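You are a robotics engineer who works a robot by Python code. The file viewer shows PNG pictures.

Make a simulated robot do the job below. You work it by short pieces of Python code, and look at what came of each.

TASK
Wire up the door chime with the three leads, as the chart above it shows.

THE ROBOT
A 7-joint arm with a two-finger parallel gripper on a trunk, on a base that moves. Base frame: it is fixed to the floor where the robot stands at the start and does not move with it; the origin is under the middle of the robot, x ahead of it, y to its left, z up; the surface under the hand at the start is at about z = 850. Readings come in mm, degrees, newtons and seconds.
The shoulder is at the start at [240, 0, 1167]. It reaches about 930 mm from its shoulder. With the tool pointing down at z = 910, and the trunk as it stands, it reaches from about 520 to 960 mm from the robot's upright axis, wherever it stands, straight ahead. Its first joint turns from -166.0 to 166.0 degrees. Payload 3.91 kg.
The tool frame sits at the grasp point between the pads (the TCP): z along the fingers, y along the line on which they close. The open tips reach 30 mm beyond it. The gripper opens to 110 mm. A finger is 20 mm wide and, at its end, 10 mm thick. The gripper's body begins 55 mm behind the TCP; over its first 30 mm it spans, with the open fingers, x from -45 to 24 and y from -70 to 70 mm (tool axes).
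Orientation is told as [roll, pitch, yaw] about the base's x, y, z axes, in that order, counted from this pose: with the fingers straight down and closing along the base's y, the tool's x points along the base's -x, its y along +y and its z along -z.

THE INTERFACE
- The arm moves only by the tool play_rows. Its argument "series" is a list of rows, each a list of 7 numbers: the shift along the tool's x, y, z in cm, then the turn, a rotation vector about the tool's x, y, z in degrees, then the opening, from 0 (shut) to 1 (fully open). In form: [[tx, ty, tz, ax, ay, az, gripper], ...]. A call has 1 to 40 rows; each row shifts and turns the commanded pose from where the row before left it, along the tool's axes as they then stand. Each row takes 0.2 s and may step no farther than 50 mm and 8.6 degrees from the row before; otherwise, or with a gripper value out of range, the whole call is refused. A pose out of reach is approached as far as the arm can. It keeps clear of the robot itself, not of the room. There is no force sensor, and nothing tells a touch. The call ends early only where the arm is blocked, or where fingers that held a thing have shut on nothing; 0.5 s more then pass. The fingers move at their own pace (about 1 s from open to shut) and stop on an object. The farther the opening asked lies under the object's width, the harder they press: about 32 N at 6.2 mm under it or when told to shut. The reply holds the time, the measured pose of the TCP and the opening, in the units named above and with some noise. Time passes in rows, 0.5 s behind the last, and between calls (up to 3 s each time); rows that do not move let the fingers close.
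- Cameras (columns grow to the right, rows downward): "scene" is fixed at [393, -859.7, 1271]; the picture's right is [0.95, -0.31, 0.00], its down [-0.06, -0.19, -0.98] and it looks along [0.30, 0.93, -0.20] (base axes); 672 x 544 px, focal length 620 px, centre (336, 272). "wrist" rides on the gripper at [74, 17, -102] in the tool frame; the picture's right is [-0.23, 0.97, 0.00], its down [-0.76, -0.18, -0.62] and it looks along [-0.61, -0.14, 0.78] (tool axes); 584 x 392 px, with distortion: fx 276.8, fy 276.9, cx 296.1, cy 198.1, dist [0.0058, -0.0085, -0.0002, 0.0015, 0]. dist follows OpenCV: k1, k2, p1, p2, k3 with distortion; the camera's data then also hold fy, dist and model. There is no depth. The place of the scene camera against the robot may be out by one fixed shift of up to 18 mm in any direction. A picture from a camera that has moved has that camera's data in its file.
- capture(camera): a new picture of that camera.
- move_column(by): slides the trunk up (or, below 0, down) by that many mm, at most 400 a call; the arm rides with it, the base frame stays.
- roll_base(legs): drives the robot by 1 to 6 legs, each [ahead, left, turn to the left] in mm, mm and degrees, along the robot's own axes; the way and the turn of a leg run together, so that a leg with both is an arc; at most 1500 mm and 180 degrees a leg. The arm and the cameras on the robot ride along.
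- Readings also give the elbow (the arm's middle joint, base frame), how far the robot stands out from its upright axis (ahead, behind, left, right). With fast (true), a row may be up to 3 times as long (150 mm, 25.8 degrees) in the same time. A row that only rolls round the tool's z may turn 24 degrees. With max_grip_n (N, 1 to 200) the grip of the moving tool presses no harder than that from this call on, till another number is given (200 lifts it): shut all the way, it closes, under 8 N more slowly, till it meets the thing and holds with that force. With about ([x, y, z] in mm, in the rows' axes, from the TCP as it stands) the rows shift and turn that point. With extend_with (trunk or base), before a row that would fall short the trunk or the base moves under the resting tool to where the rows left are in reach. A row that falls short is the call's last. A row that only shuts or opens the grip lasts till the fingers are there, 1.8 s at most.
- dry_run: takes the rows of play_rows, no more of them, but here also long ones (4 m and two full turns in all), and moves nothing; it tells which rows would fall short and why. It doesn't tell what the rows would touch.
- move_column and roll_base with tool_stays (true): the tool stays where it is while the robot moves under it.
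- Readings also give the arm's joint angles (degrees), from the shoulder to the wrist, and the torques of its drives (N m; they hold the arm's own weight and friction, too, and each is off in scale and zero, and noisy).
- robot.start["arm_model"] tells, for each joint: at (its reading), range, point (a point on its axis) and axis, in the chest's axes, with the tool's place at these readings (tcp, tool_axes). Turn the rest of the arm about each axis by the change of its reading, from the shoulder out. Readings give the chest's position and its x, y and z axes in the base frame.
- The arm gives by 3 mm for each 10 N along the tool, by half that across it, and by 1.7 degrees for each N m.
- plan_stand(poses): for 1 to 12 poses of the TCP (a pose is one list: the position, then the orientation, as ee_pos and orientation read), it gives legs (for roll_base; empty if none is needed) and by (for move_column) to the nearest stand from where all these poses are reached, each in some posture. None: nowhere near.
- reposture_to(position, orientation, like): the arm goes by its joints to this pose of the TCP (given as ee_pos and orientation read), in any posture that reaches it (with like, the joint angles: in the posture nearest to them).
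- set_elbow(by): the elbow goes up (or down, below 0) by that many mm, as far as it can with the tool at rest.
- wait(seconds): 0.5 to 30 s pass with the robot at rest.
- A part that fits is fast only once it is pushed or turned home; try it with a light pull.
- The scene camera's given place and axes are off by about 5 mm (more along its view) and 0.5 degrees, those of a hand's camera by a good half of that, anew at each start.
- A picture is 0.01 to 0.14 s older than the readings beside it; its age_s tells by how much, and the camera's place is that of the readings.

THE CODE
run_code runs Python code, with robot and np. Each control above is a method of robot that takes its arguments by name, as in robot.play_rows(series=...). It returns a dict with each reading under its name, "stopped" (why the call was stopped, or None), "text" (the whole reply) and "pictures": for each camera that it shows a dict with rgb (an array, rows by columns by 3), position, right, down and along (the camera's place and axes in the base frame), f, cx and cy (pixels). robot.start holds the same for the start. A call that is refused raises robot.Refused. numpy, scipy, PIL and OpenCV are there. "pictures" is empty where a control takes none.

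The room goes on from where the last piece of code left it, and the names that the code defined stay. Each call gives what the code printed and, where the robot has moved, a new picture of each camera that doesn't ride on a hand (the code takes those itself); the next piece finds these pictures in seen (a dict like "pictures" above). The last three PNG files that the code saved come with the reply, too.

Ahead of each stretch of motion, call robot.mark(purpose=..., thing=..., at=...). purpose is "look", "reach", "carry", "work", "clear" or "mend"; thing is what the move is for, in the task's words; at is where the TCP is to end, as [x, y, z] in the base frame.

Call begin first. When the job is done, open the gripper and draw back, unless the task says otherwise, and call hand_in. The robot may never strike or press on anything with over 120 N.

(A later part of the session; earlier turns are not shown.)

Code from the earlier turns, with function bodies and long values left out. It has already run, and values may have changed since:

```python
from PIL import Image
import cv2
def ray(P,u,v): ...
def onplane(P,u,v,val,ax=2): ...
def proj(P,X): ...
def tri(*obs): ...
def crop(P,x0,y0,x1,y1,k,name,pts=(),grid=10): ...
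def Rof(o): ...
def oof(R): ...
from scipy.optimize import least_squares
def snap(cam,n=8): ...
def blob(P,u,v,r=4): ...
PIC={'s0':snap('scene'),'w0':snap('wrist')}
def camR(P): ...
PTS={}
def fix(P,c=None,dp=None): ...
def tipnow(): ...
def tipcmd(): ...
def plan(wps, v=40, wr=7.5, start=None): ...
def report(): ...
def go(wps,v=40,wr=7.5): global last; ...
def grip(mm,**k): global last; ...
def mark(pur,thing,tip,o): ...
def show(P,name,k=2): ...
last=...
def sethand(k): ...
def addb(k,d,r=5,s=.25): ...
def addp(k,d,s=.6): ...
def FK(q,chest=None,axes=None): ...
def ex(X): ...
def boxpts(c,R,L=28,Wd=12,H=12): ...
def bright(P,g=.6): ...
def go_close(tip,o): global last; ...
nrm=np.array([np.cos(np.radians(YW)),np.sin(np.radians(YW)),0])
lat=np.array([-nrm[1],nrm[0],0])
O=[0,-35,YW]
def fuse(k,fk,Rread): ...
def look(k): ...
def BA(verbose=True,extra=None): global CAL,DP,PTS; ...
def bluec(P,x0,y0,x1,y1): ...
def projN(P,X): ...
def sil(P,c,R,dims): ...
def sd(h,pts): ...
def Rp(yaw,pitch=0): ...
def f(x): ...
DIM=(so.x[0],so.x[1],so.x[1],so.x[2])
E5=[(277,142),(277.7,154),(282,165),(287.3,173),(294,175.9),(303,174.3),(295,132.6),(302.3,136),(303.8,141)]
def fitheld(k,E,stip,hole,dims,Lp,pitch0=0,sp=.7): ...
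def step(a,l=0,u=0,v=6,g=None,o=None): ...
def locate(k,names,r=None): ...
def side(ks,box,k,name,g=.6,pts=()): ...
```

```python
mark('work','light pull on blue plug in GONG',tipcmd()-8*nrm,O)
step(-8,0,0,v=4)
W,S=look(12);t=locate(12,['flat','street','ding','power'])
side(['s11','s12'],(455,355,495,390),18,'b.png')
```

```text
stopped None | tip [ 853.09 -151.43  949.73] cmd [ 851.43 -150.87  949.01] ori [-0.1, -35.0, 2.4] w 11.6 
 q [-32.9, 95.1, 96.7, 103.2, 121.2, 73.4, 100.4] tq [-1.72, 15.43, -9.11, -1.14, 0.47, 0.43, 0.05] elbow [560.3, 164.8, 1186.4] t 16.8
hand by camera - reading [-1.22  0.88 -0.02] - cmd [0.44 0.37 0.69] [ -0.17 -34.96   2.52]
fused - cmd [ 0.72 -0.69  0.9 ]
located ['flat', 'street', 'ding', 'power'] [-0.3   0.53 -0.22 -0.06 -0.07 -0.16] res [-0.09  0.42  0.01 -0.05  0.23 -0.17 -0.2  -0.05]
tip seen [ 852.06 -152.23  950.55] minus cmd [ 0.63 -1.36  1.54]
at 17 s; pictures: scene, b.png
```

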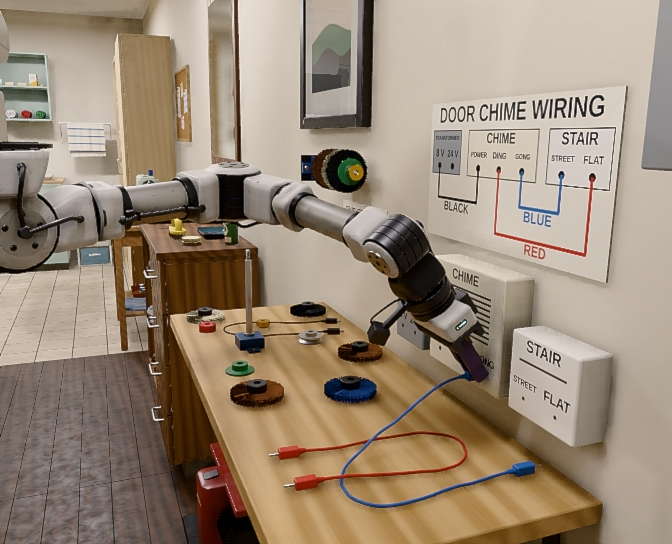

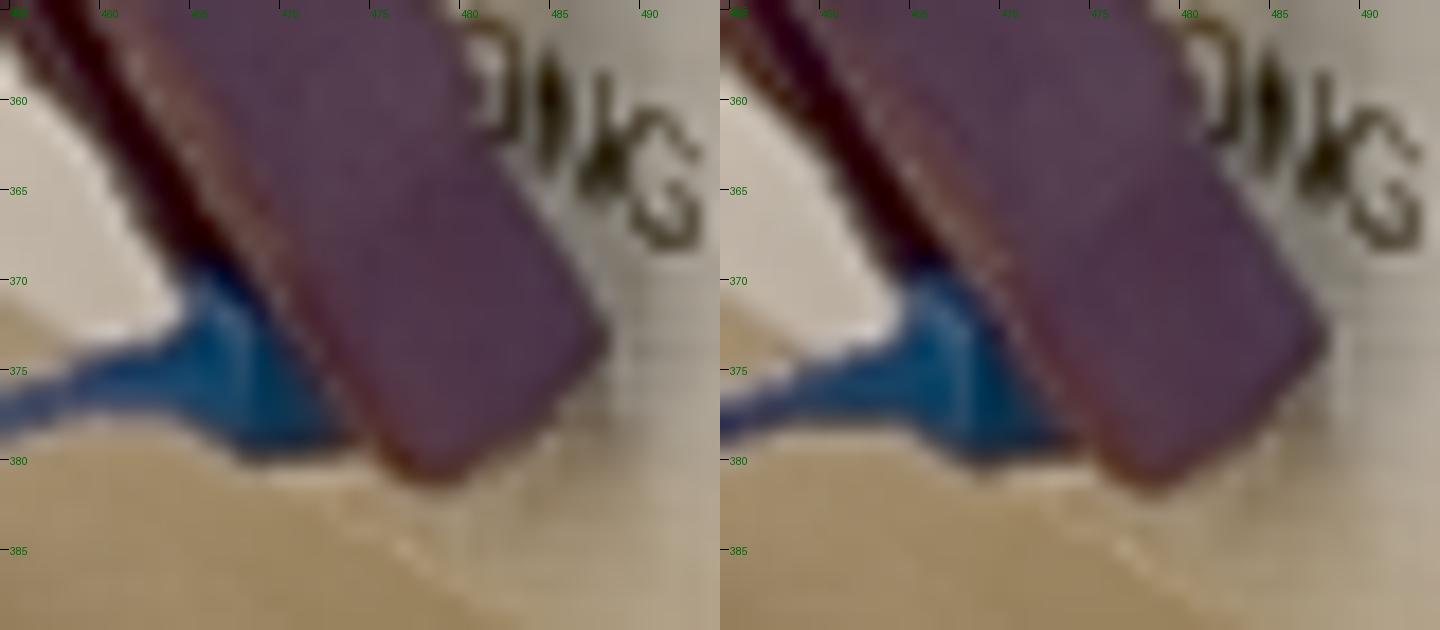

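```python
zt_=Rof(O)[:,2]
mark('clear','blue plug in GONG',tipcmd()-35*zt_,O)
grip(38)
mark('reach','blue lead, second plug',[870,-253,856],[0,-35,2])
go([(tipcmd()-35*zt_,O,38),([822,-215,975],O,38),([815,-252,935],[0,-35,2],38),([846,-253.5,888],[0,-35,2],38)],v=32)
W,S=look(13);show(W,'a.png');crop(S,440,340,560,490,7,'b.png',grid=10);crop(bright(W),265,95,325,160,14,'c.png',grid=5)
```

```text
stopped None | tip [ 850.24 -150.88  949.56] cmd [ 851.43 -150.87  949.01] ori [0.0, -35.1, 2.4] w 37.6 
 q [-33.0, 95.1, 96.7, 103.4, 121.3, 73.4, 100.3] tq [-0.14, 16.2, -9.67, -1.37, 0.51, 0.12, 0.08] elbow [558.8, 167.3, 1188.4] t 17.6
stopped None | tip [ 845.9  -254.36  887.73] cmd [ 846.  -253.5  888. ] ori [0.0, -35.0, 1.8] w 37.6 
 q [-17.4, 91.1, 102.7, 94.0, 125.7, 73.0, 92.2] tq [-1.53, 17.17, -9.37, -0.88, 0.77, 0.03, 0.05] elbow [593.0, 71.7, 1159.1] t 19.9
hand by camera - reading [-0.87  1.3  -0.35] - cmd [-0.97  0.5  -0.62] [  0.05 -34.93   1.82]
fused - cmd [-0.83 -0.31 -0.22]
at 20 s; pictures: scene, a.png, b.png, c.png
```

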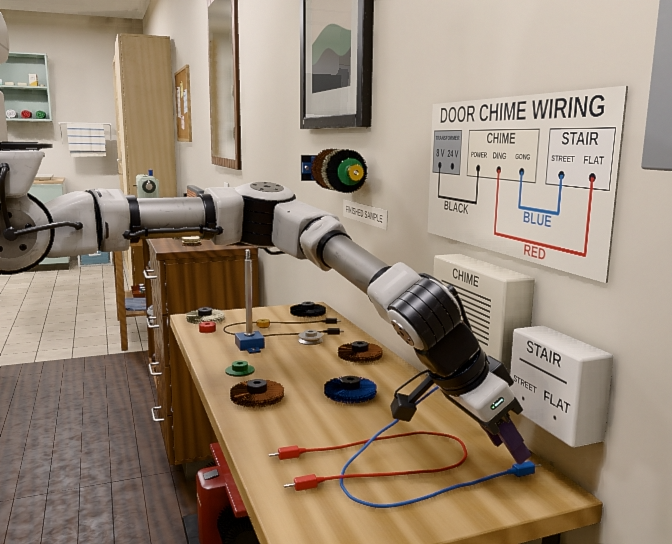

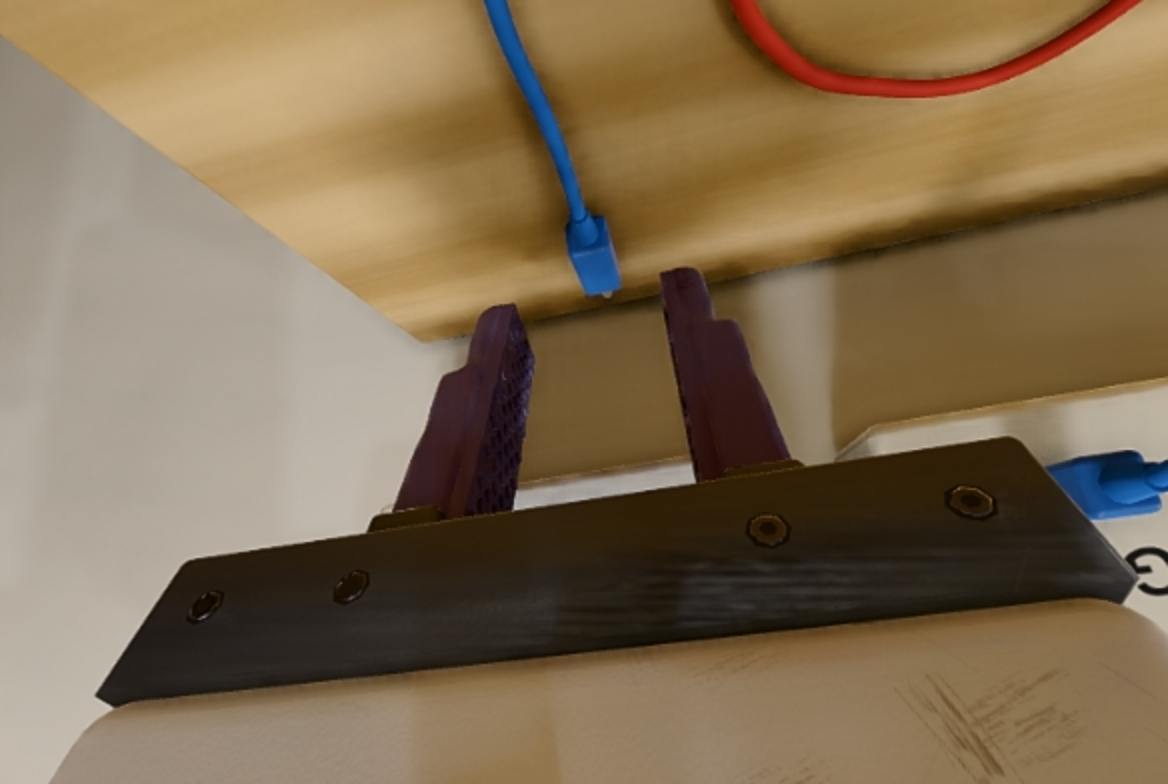

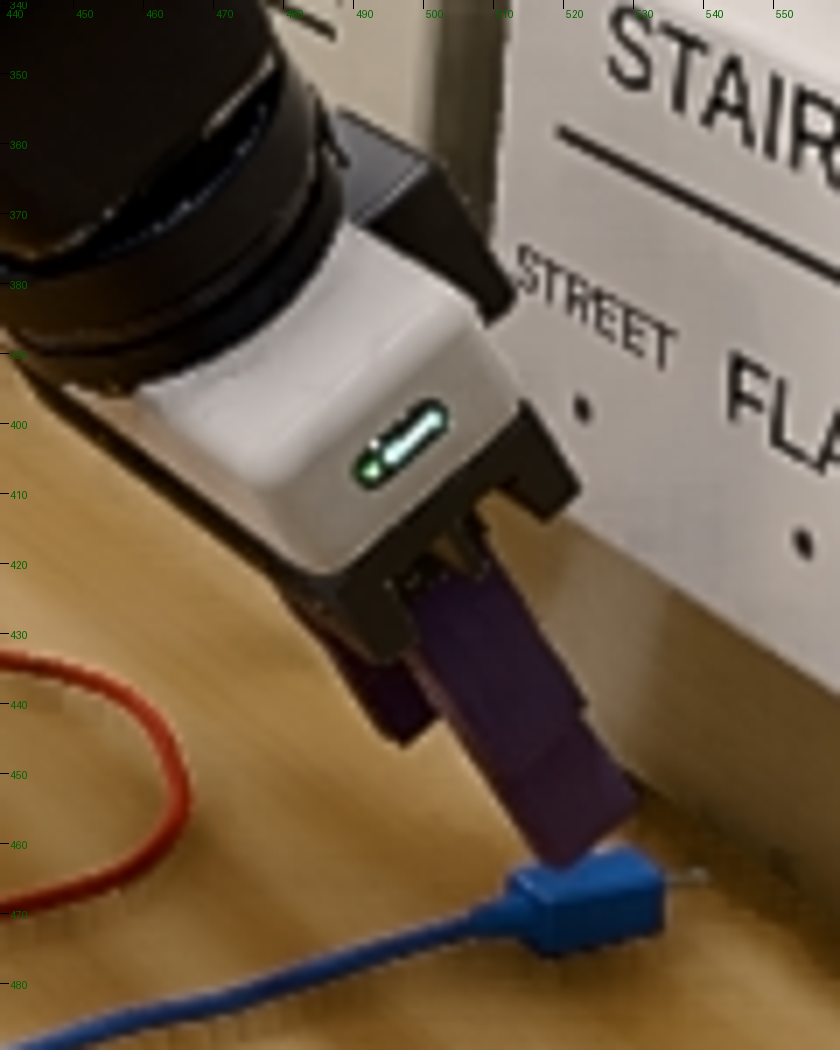

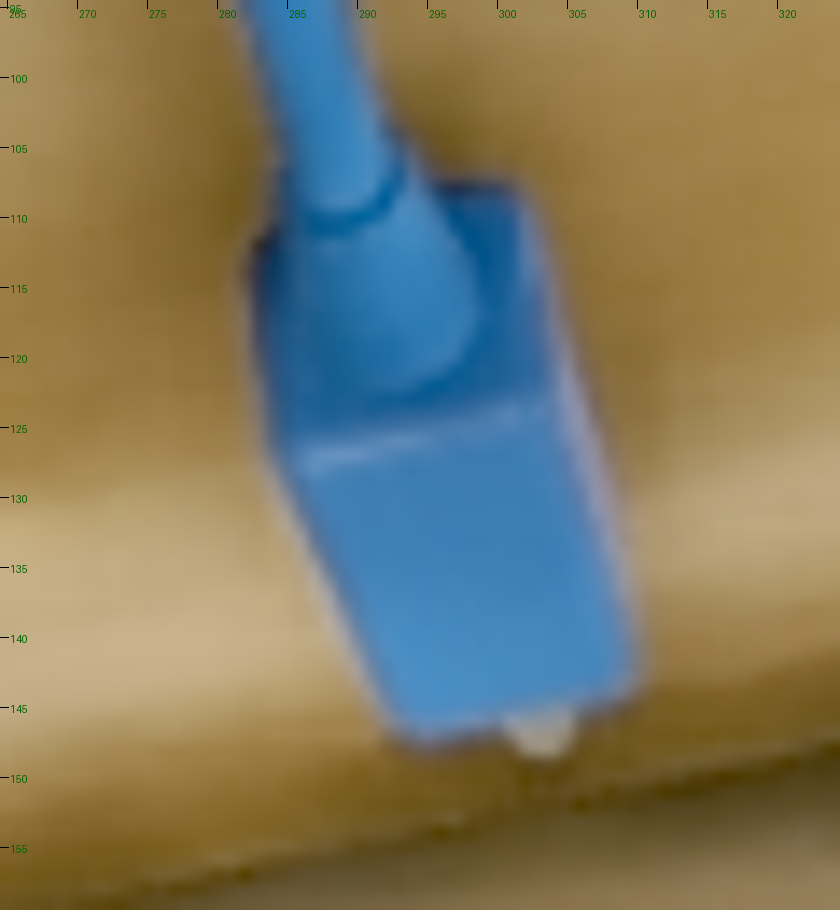

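```python
def fitlying(k,E,c0,yaw0,dims,z=None):
    Wc=fix(PIC['w'+str(k)],dp=DP.get('w'+str(k)));z=849.3+dims[2]/2 if z is None else z
    s_=least_squares(lambda x:sd(sil(Wc,np.r_[x[:2],z],Rp(x[2]-360),dims),E)/.3,[*c0,yaw0+360],diff_step=1e-4);x=s_.x-[0,0,360];print('lying',x,'cost',2*s_.cost);return x
x=fitlying(13,[(282.2,115),(283.4,126),(287,135),(291.5,145),(297,147.5),(307,145),(310,140),(308.5,130),(304.5,115),(302.3,109),(298,107.2)],(868,-253),2,DIM)
Wc=fix(W)
for uv in[(92,281),(509,217)]:
    o,d=ray(Wc,*uv);o=W['R'].T@(o-W['ee']);d=W['R'].T@d;print('body corner',o+d*(24-o[0])/d[0])
assert abs(x[0]-868)<2.5 and abs(x[1]+253.5)<2
go_close([x[0]+2,x[1],854.9],[0,-35,2])
W,S=look(14);side(['w4','w14'],(268,122,316,188),14,'a.png',pts=E5)
```

```text
lying [ 867.97 -252.66    1.94] cost 11.248067078625542
body corner [ 24.   -52.64 -55.3 ]
body corner [ 24.    52.86 -56.13]
stopped None | tip [ 868.24 -253.03  856.06] cmd [ 869.97 -252.66  854.9 ] ori [0.0, -35.1, 1.9] w 11.9 
 q [-15.7, 88.4, 104.8, 87.9, 127.4, 68.9, 94.1] tq [-0.26, 16.22, -8.56, -1.04, 0.31, -0.05, 0.06] elbow [594.6, 65.2, 1141.7] t 21.8
hand by camera - reading [-1.16  2.1   0.1 ] - cmd [-2.94  1.77  1.23] [ -0.06 -35.08   1.86]
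fused - cmd [-2.36  0.33  1.43]
at 22 s; pictures: scene, a.png
```

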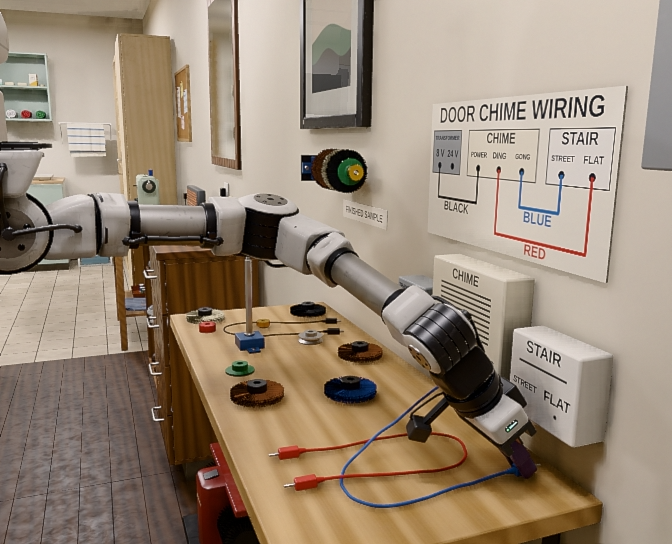

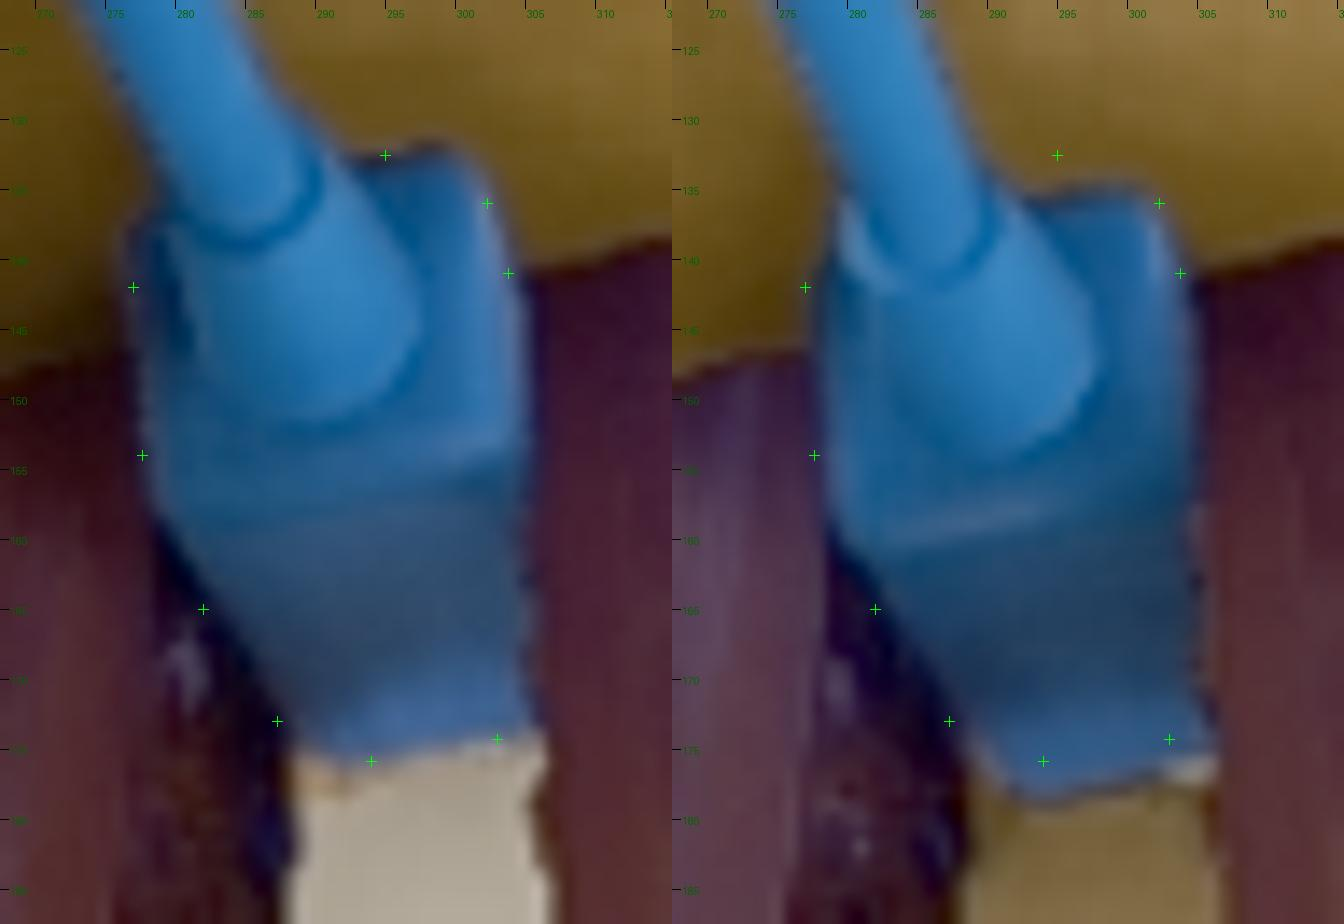

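```python
H=PTS['street']
mark('carry','blue lead, second plug, to STAIR STREET',H-11*nrm,O)
go([([845,-252,885],[0,-35,2],0),([821,-246,925],O,0),(H-36*nrm+1.2*lat+[0,0,-1.5],O,0)],v=28)
W,S=look(15);show(W,'a.png');crop(bright(W),268,122,316,188,14,'b.png',grid=5);crop(S,502,388,532,408,30,'c.png',grid=1)
```

```text
stopped None | tip [ 828.1  -239.79  950.03] cmd [ 829.5  -241.28  948.76] ori [-0.1, -35.0, 2.2] w 11.8 
 q [-21.0, 97.1, 98.4, 100.2, 120.0, 76.6, 92.3] tq [-0.58, 16.22, -9.19, -1.64, 0.68, 0.07, 0.03] elbow [587.7, 95.5, 1200.1] t 23.5
hand by camera - reading [-0.72  0.24  1.67] - cmd [-2.13  1.84  2.93] [ -0.18 -35.     2.37]
fused - cmd [-1.63  1.16  2.53]
at 23 s; pictures: scene, a.png, b.png, c.png
```

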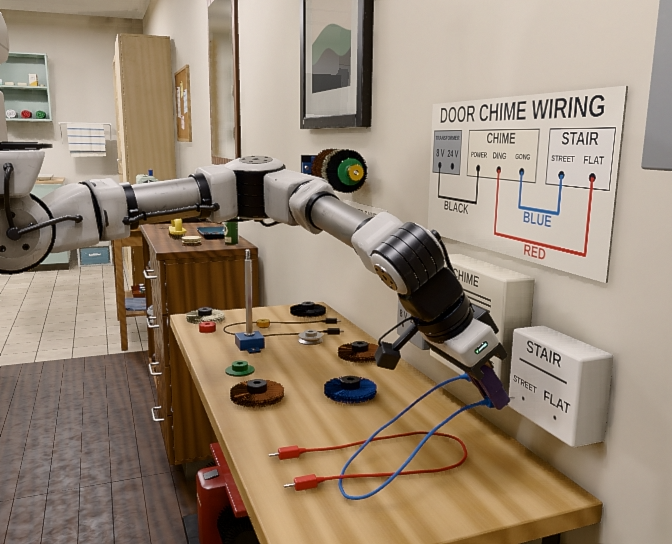

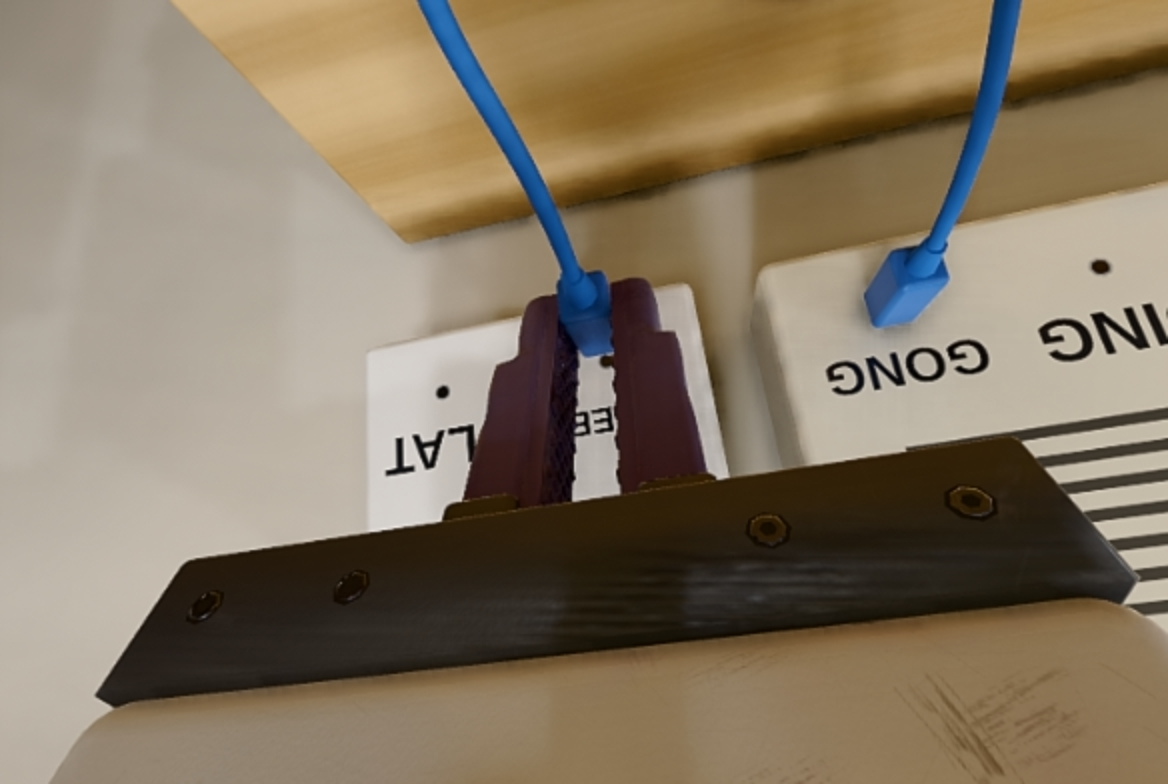

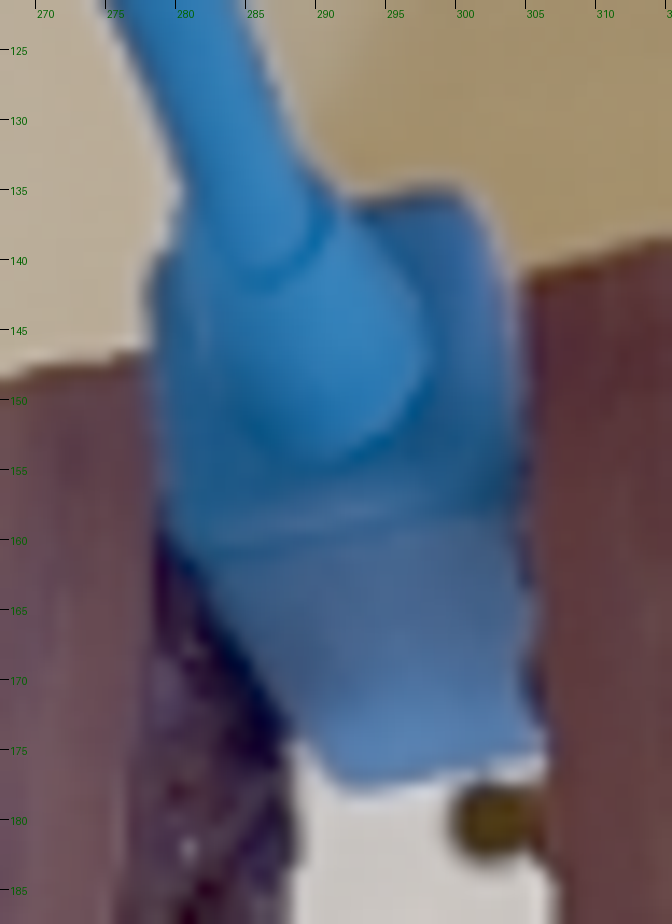

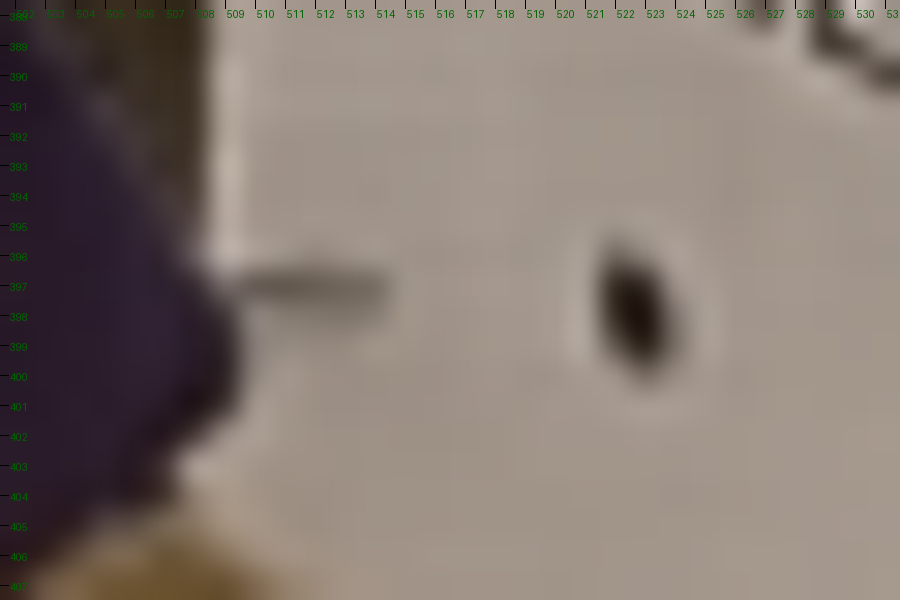

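```python
def locate(k,names,man={}):
    k='w'+str(k);P=PIC[k];ob=list(man.items())
    for n in names:
        u,v=proj(fix(P),PTS[n])
        if 14<u<570 and 14<v<378: ob.append((n,blob(P,u,v,10 if (u>440 or n in('power','v8','v24')) else 7)))
    def f(x):
        Q=fix(P,dp=x);return np.r_[x/np.array([.5]*3+[.07]*3),np.ravel([proj(Q,PTS[n])-b for n,b in ob])/.25]
    s_=least_squares(f,np.zeros(6));DP[k]=s_.x;print('located',[n for n,_ in ob],s_.x,'res',s_.fun[6:]*.25)
    t=P['ee']+30*P['R'][:,2];Q=fix(P,dp=s_.x);Q0=fix(P);t=Q['position']+camR(Q)@camR(Q0).T@(t-Q0['position']);print('tip seen',t,'minus cmd',t-tipcmd());return t
locate(15,['flat','ding'],dict(street=(302.9,180)))
E15=[(277.8,144),(278.4,156),(283.3,167),(290,175.5),(294,177.9),(304,175.9),(296,135),(302.4,138),(303.8,142)]
d=fitheld(15,E15,(514.5,397.35),'street',DIM,26)
```

```text
located ['street', 'flat', 'ding'] [ 0.17  0.16  0.84 -0.05 -0.02 -0.17] res [ 0.31 -0.03 -0.02  0.44 -0.23 -0.32]
tip seen [ 828.77 -240.33  951.32] minus cmd [-0.73  0.96  2.55]
wrist only [ 0.29 -0.46 -0.27  2.72  0.6 ] cost 15.9 to hole: along 11.31 lat -2.00 up -0.50 scene px [514.39 398.21]
scene [-0.06 -0.39 -0.06  2.88  0.15] cost 23.7 to hole: along 11.66 lat -2.16 up -0.91 scene px [514.12 397.9 ]
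at 23 s; pictures: none, as the robot has not moved
```

```python
step(8.5,-1.9,-1.0)
W,S=look(16);locate(16,['flat','ding'])
crop(bright(W),268,122,316,188,12,'a.png',E15,grid=5);crop(S,502,388,532,408,30,'b.png',grid=1)
d=fitheld(16,E15,None,'street',DIM,26)
```

```text
stopped None | tip [ 837.7  -242.11  948.33] cmd [ 838.07 -242.83  947.76] ori [-0.2, -35.0, 2.3] w 11.8 
 q [-20.2, 96.9, 98.6, 98.3, 119.9, 76.0, 93.2] tq [-0.22, 16.33, -9.35, -1.54, 0.71, 0.1, 0.06] elbow [587.4, 89.7, 1199.9] t 24.2
hand by camera - reading [-2.07  0.95 -0.19] - cmd [-2.45  1.8   0.37] [ -0.12 -34.93   2.37]
fused - cmd [-1.57  0.54  1.39]
located ['flat', 'ding'] [ 0.1   0.62  0.25 -0.06  0.01 -0.15] res [ 0.11  0.44 -0.08 -0.28]
tip seen [ 836.97 -242.48  949.82] minus cmd [-1.1   0.35  2.05]
wrist only [ 0.01 -0.47  0.31  2.78  0.56] cost 15.3 to hole: along 3.07 lat 0.49 up 1.05 scene px [520.86 399.21]
at 24 s; pictures: scene, a.png, b.png
```

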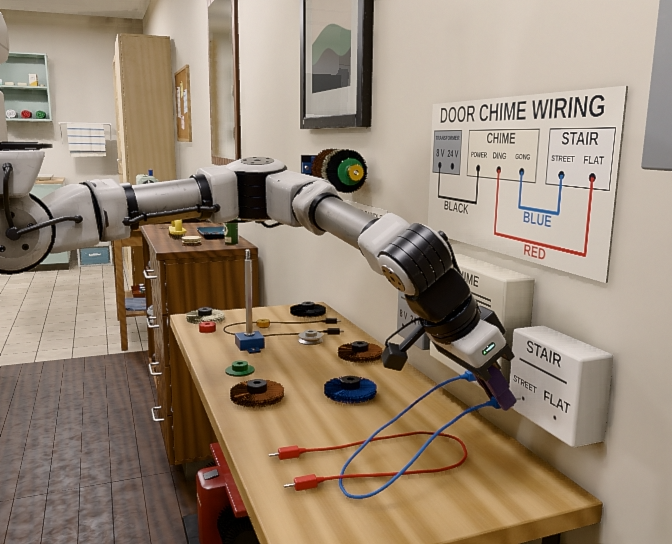

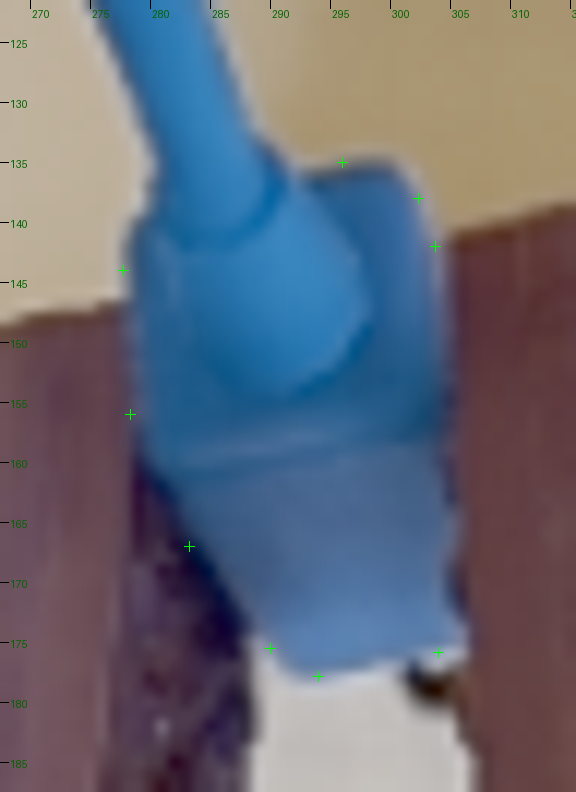

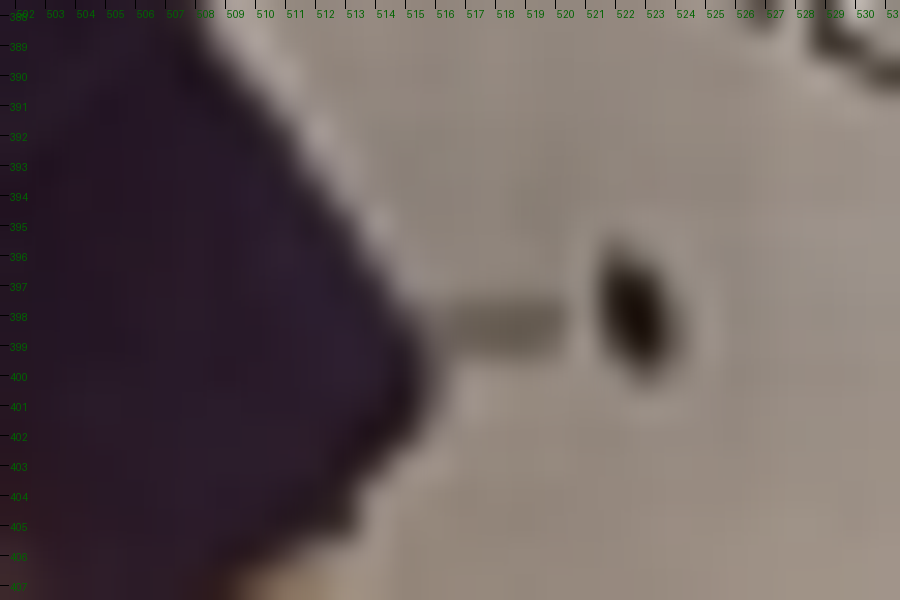

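```python
mark('work','press blue plug into STAIR STREET',tipcmd()+18*nrm,O)
LM=['flat','ding'];t0=locate(16,LM)
step(10,.4,.4,v=3.5)
W,S=look(17);t=locate(17,LM);print('advance',(t-t0)@nrm)
if (t-t0)@nrm>6.5:
    step(12,0,0,v=4)
    W,S=look(18);t=locate(18,LM);print('advance',(t-t0)@nrm)
    side(['w16','w18'],(268,122,316,188),10,'a.png',pts=E15);side(['s17','s18'],(490,380,535,415),16,'b.png')
```

```text
located ['flat', 'ding'] [ 0.1   0.62  0.25 -0.06  0.01 -0.15] res [ 0.11  0.44 -0.08 -0.28]
tip seen [ 836.97 -242.48  949.82] minus cmd [-1.1   0.35  2.05]
stopped None | tip [ 844.75 -243.02  949.  ] cmd [ 848.05 -242.01  948.16] ori [-0.2, -34.9, 2.3] w 11.8 
 q [-19.9, 96.7, 98.7, 96.5, 119.5, 75.3, 94.5] tq [-0.55, 17.2, -9.66, -3.25, 1.21, -0.06, 0.06] elbow [589.7, 85.2, 1197.6] t 25.5
hand by camera - reading [0.37 0.95 0.48] - cmd [-2.89  0.08  1.34] [ -0.18 -34.86   2.33]
fused - cmd [-3.18 -0.03  1.12]
located ['flat'] [-0.06  0.77  0.01 -0.05 -0.   -0.01] res [-0.01  0.12]
tip seen [ 845.08 -242.39  950.07] minus cmd [-2.97 -0.38  1.91]
advance 8.106138879797266
stopped None | tip [ 853.72 -242.76  949.91] cmd [ 860.04 -241.51  948.16] ori [0.1, -34.6, 2.3] w 11.8 
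 q [-19.1, 96.6, 98.8, 94.1, 118.8, 74.8, 96.0] tq [-1.09, 17.89, -10.23, -5.38, 2.49, -1.23, 0.14] elbow [588.6, 85.3, 1195.0] t 26.7
hand by camera - reading [ 0.18  1.17 -0.54] - cmd [-5.96 -0.1   1.32] [  0.05 -34.55   2.43]
fused - cmd [-5.83 -0.57  1.76]
located ['flat'] [ 0.21  0.47  0.09 -0.03  0.01 -0.01] res [0.03 0.07]
tip seen [ 854.3  -241.92  950.3 ] minus cmd [-5.73 -0.41  2.14]
advance 17.341852468557317
at 27 s; pictures: scene, a.png, b.png
```

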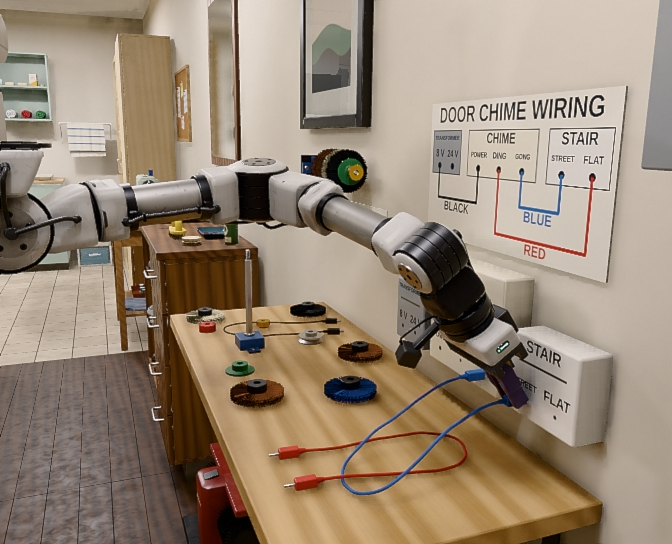

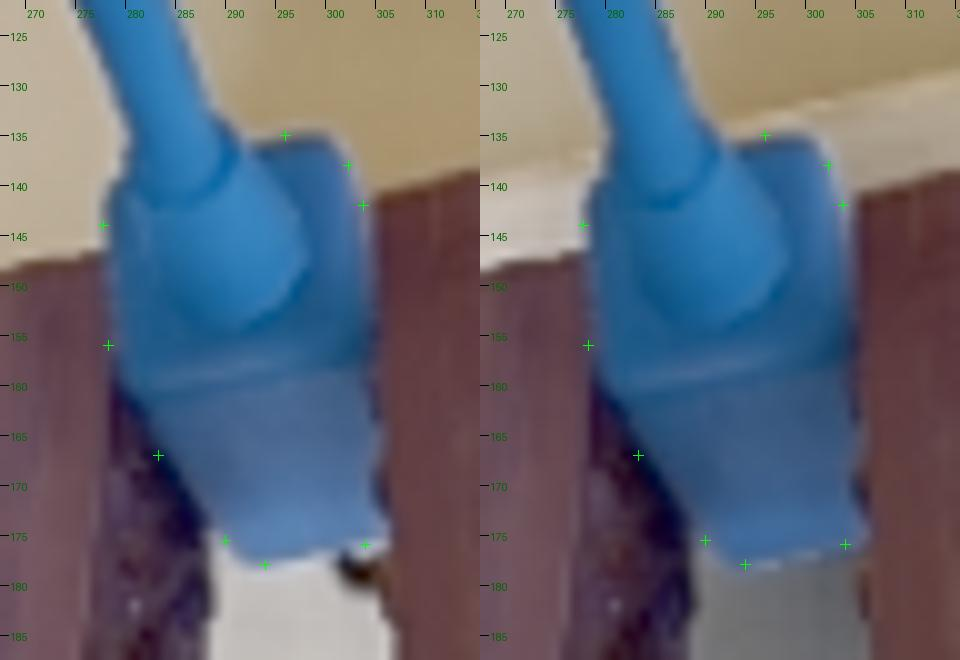

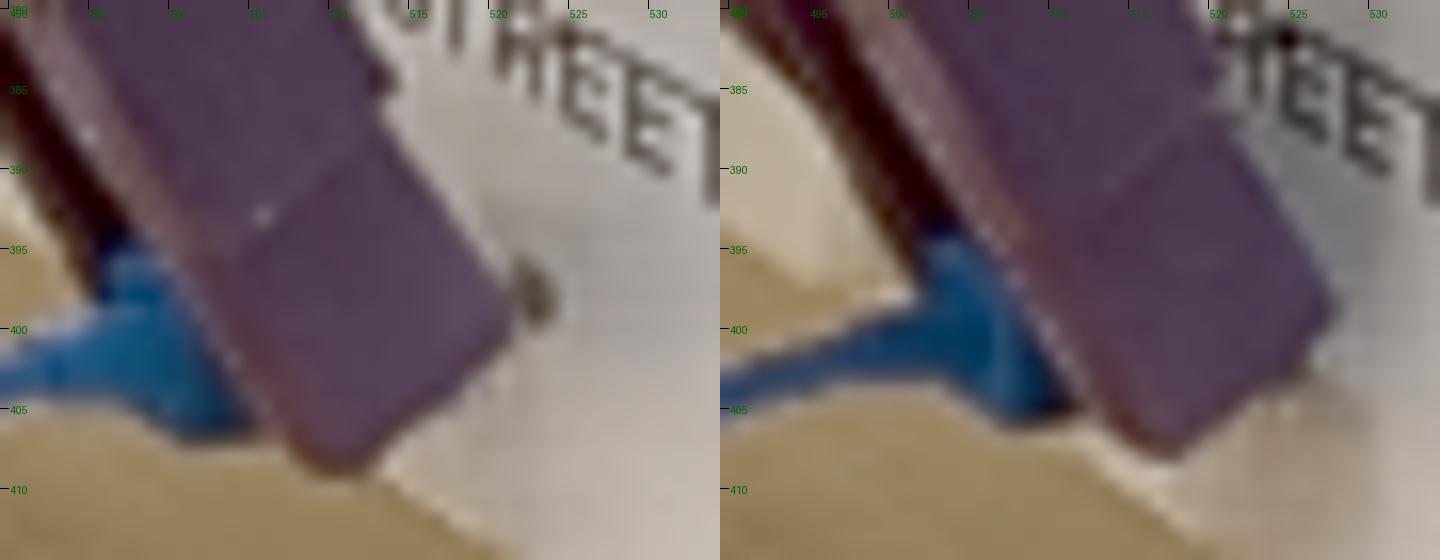

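```python
def shift(k1,k2,box):
    x0,y0,x1,y1=box;a=PIC[k1]['flt'].mean(2).astype(np.float32);b=PIC[k2]['flt'].mean(2).astype(np.float32)
    M=np.array([[1,0,x0],[0,1,y0]],np.float32);_,M=cv2.findTransformECC(a[y0:y1,x0:x1],b,M,cv2.MOTION_TRANSLATION,(3,100,1e-6),None,3);return M[:,2]-[x0,y0]
step(2,0,0,v=3)
look(19);t=locate(19,LM);print('advance',(t-t0)@nrm,shift('s18','s19',(497,398,522,412)))
mark('work','light pull on blue plug in STREET',tipcmd()-8*nrm,O)
if abs(shift('s18','s19',(497,398,522,412))[0])<.6:
    step(-8,0,0,v=4)
    look(20);t=locate(20,LM);print('advance',(t-t0)@nrm,shift('s19','s20',(497,398,522,412)))
print(last['text'])
crop(PIC['s20'],255,435,335,500,14,'a.png',grid=5)
```

```text
stopped None | tip [ 853.74 -242.82  949.95] cmd [ 862.03 -241.42  948.16] ori [0.0, -34.4, 2.3] w 11.8 
 q [-19.1, 96.6, 98.8, 93.9, 118.6, 74.8, 96.3] tq [-1.77, 18.8, -10.19, -7.42, 3.54, -1.44, 0.23] elbow [588.6, 85.3, 1195.0] t 27.2
hand by camera - reading [0.28 0.69 0.17] - cmd [-7.76 -0.66  2.13] [ -0.01 -34.4    2.49]
fused - cmd [-7.62 -0.62  2.09]
located ['flat'] [ 0.17  0.2   0.06 -0.01  0.01 -0.  ] res [0.03 0.03]
tip seen [ 854.32 -241.91  950.3 ] minus cmd [-7.72 -0.49  2.14]
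advance 17.35471472062371 [-0.05 -0.1 ]
stopped None | tip [ 853.78 -242.69  949.69] cmd [ 854.04 -241.76  948.16] ori [-0.1, -35.2, 2.2] w 11.8 
 q [-19.5, 96.7, 98.9, 95.0, 119.6, 74.6, 95.4] tq [0.93, 16.2, -9.1, -0.69, 0.12, 0.17, -0.01] elbow [589.5, 85.6, 1193.9] t 28.0
hand by camera - reading [ 0.94  1.24 -0.68] - cmd [0.59 0.42 0.78] [ -0.17 -35.08   2.41]
fused - cmd [ 0.13 -0.23  1.01]
located ['flat'] [ 0.23  0.68  0.11 -0.04  0.02 -0.01] res [0.04 0.1 ]
tip seen [ 854.61 -241.96  949.95] minus cmd [ 0.57 -0.2   1.79]
advance 17.641054529666313 [0.03 0.26]
clock: 28.0
ee_pos: [836.5, -243.3, 974.2]
orientation: [-0.1, -35.2, 2.2]
grip_width: 11.8
joint angles: [-19.5, 96.7, 98.9, 95.0, 119.6, 74.6, 95.4]
joint torques: [0.93, 16.2, -9.1, -0.69, 0.12, 0.17, -0.01]
elbow: [589.5, 85.6, 1193.9]
joints allow a turn about the tool's z of: [80.0, -300.0]
trunk travel left (down, up): [-675.0, 7.0]
robot x, y, heading: [-1.7, 5.0, 0.2]
stands out: [862.0, 340.0, 340.0, 340.0]
chest position: [140.6, -0.4, 1159.6]
chest axes: [[1.0, 0.0001, -0.0001], [-0.0001, 1.0, 0.0], [0.0001, 0.0, 1.0]]
at 28 s; pictures: scene, a.png
```

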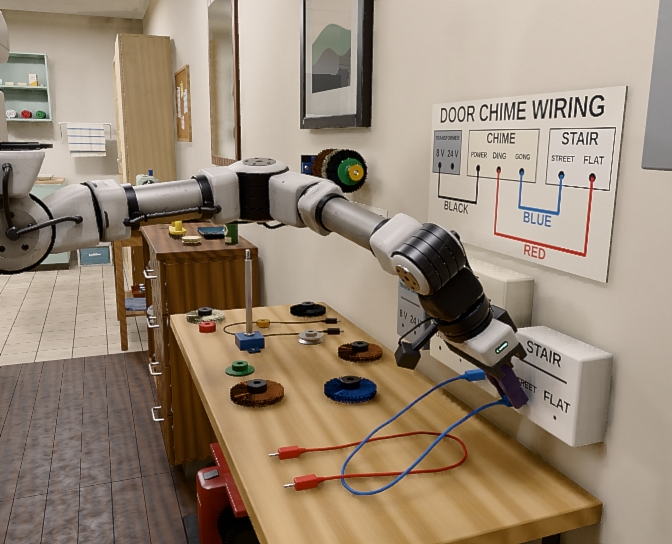

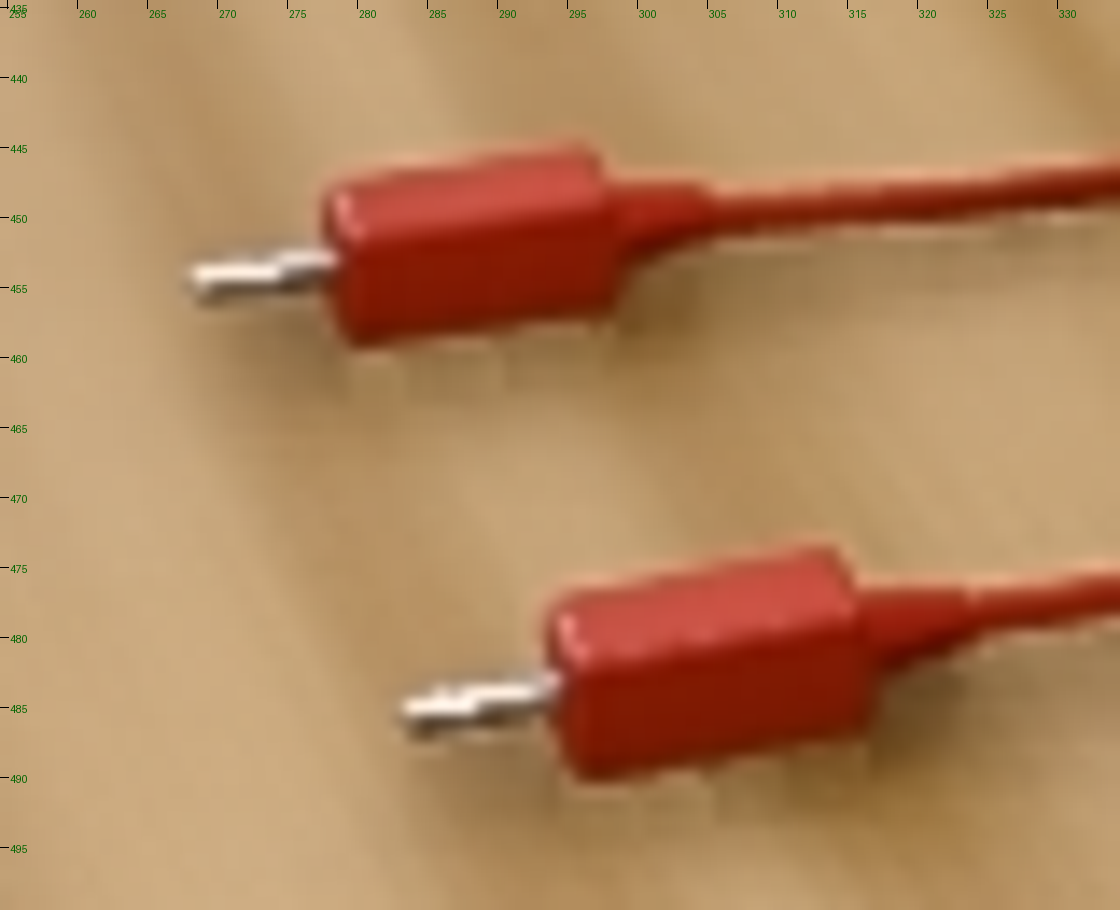

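```python
Sc=fix(PIC['s20'])
def fitS(Sc,E,tip,c0,yaw0,dims,z=856.3,Lp=27):
    f=lambda x:np.r_[sd(sil(Sc,np.r_[x[:2],z],Rp(x[2]),dims),E),proj(Sc,np.r_[x[:2],z]+Rp(x[2])[:,0]*Lp)-tip]/.3
    s_=least_squares(f,[*c0,yaw0],diff_step=1e-4);print(s_.x,2*s_.cost);return s_.x
rA=fitS(Sc,[(277.7,450),(282,447),(294,445),(297.5,447),(298.7,455),(295,457.3),(282,459.2),(278.5,457)],(267.8,454.5),(585,-120),180,DIM)
rB=fitS(Sc,[(293.5,480),(298,476.4),(312,473.6),(315.3,476),(317,485),(313,487.7),(298,490.3),(294.6,488)],(283,485.5),(585,-200),180,DIM)
W0c=fix(PIC['w0'],dp=DP['w0'])
for a,b in[((386.2,10.5),(386.3,47)),((333.3,25.3),(337,60))]:
    d=onplane(W0c,*a,856.3)-onplane(W0c,*b,856.3);print(np.degrees(np.arctan2(d[1],d[0]))%360)
for uv,y in[((455,378),-153),((430,390),-157),((400,415),-163),((370,440),-172),((470,409),-245),((440,436),-250),((410,468),-255)]: print(onplane(Sc,*uv,y,1))
Og=[0,-25,181]
wps=[(tipcmd()-35*zt_,O,38),([760,-228,1020],[0,-30,50],38),([660,-206,990],[0,-25,150],38),([612,-200,912],Og,38)]
rows,end=plan(wps);print(len(rows),robot.dry_run(series=rows)['text'])
rows,end=plan(wps+[([585,-200,855],Og,38)]);print(len(rows),robot.dry_run(series=rows)['text'])
```

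```text
[ 585.8  -118.01  176.87] 8.160732433356495
[ 587.36 -197.48  179.2 ] 9.644404051117236
178.43341874142558
178.67043953162815
[ 816.75 -153.    949.58]
[ 776.59 -157.    938.36]
[ 729.95 -163.    910.67]
[ 683.56 -172.    885.66]
[ 786.52 -245.    947.45]
[ 743.7  -250.    920.04]
[ 702.41 -255.    886.95]
31 every row is in reach
33 every row is in reach
at 28 s; pictures: scene
```

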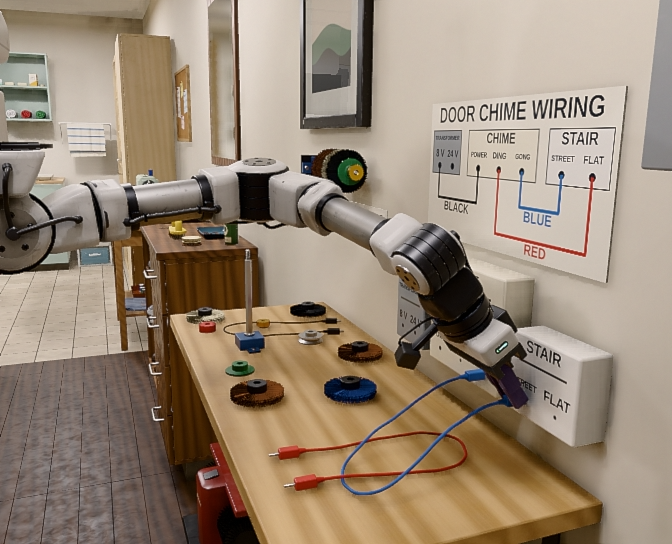

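```python
mark('clear','blue plug in STREET',tipcmd()-35*zt_,O)
grip(38)
Og=[0,-25,179]
mark('reach','red lead, first plug',[587,-199,856],Og)
go([(tipcmd()-35*zt_,O,38),([765,-228,1015],[0,-30,45],38),([655,-205,975],[0,-25,152],38),([606,-199,897],Og,38)],wr=8.2)
W,S=look(21);show(W,'a.png');crop(bright(W),262,85,328,165,12,'b.png',grid=5);crop(S,440,350,570,430,9,'c.png')
```

```text
stopped None | tip [ 853.59 -242.51  950.53] cmd [ 854.04 -241.76  948.16] ori [0.0, -35.0, 2.3] w 37.7 
 q [-19.3, 96.8, 98.9, 95.0, 119.5, 74.8, 95.3] tq [-0.23, 17.04, -9.67, -2.43, 0.55, 0.09, 0.05] elbow [589.4, 85.8, 1194.6] t 29.0
stopped None | tip [ 605.78 -198.7   897.13] cmd [ 606. -199.  897.] ori [-0.2, -25.1, 179.1] w 37.7 
 q [-24.5, 100.8, 107.7, 101.5, 58.1, 79.8, -66.6] tq [-0.68, 15.1, -9.11, -1.5, -0.52, 0.34, 0.05] elbow [575.8, 118.0, 1225.2] t 35.7
hand by camera - reading [-1.3  -1.65  1.34] - cmd [-1.48 -1.42  1.45] [ -0.2  -25.04 179.02]
fused - cmd [-0.62  0.08  0.72]
at 36 s; pictures: scene, a.png, b.png, c.png
```

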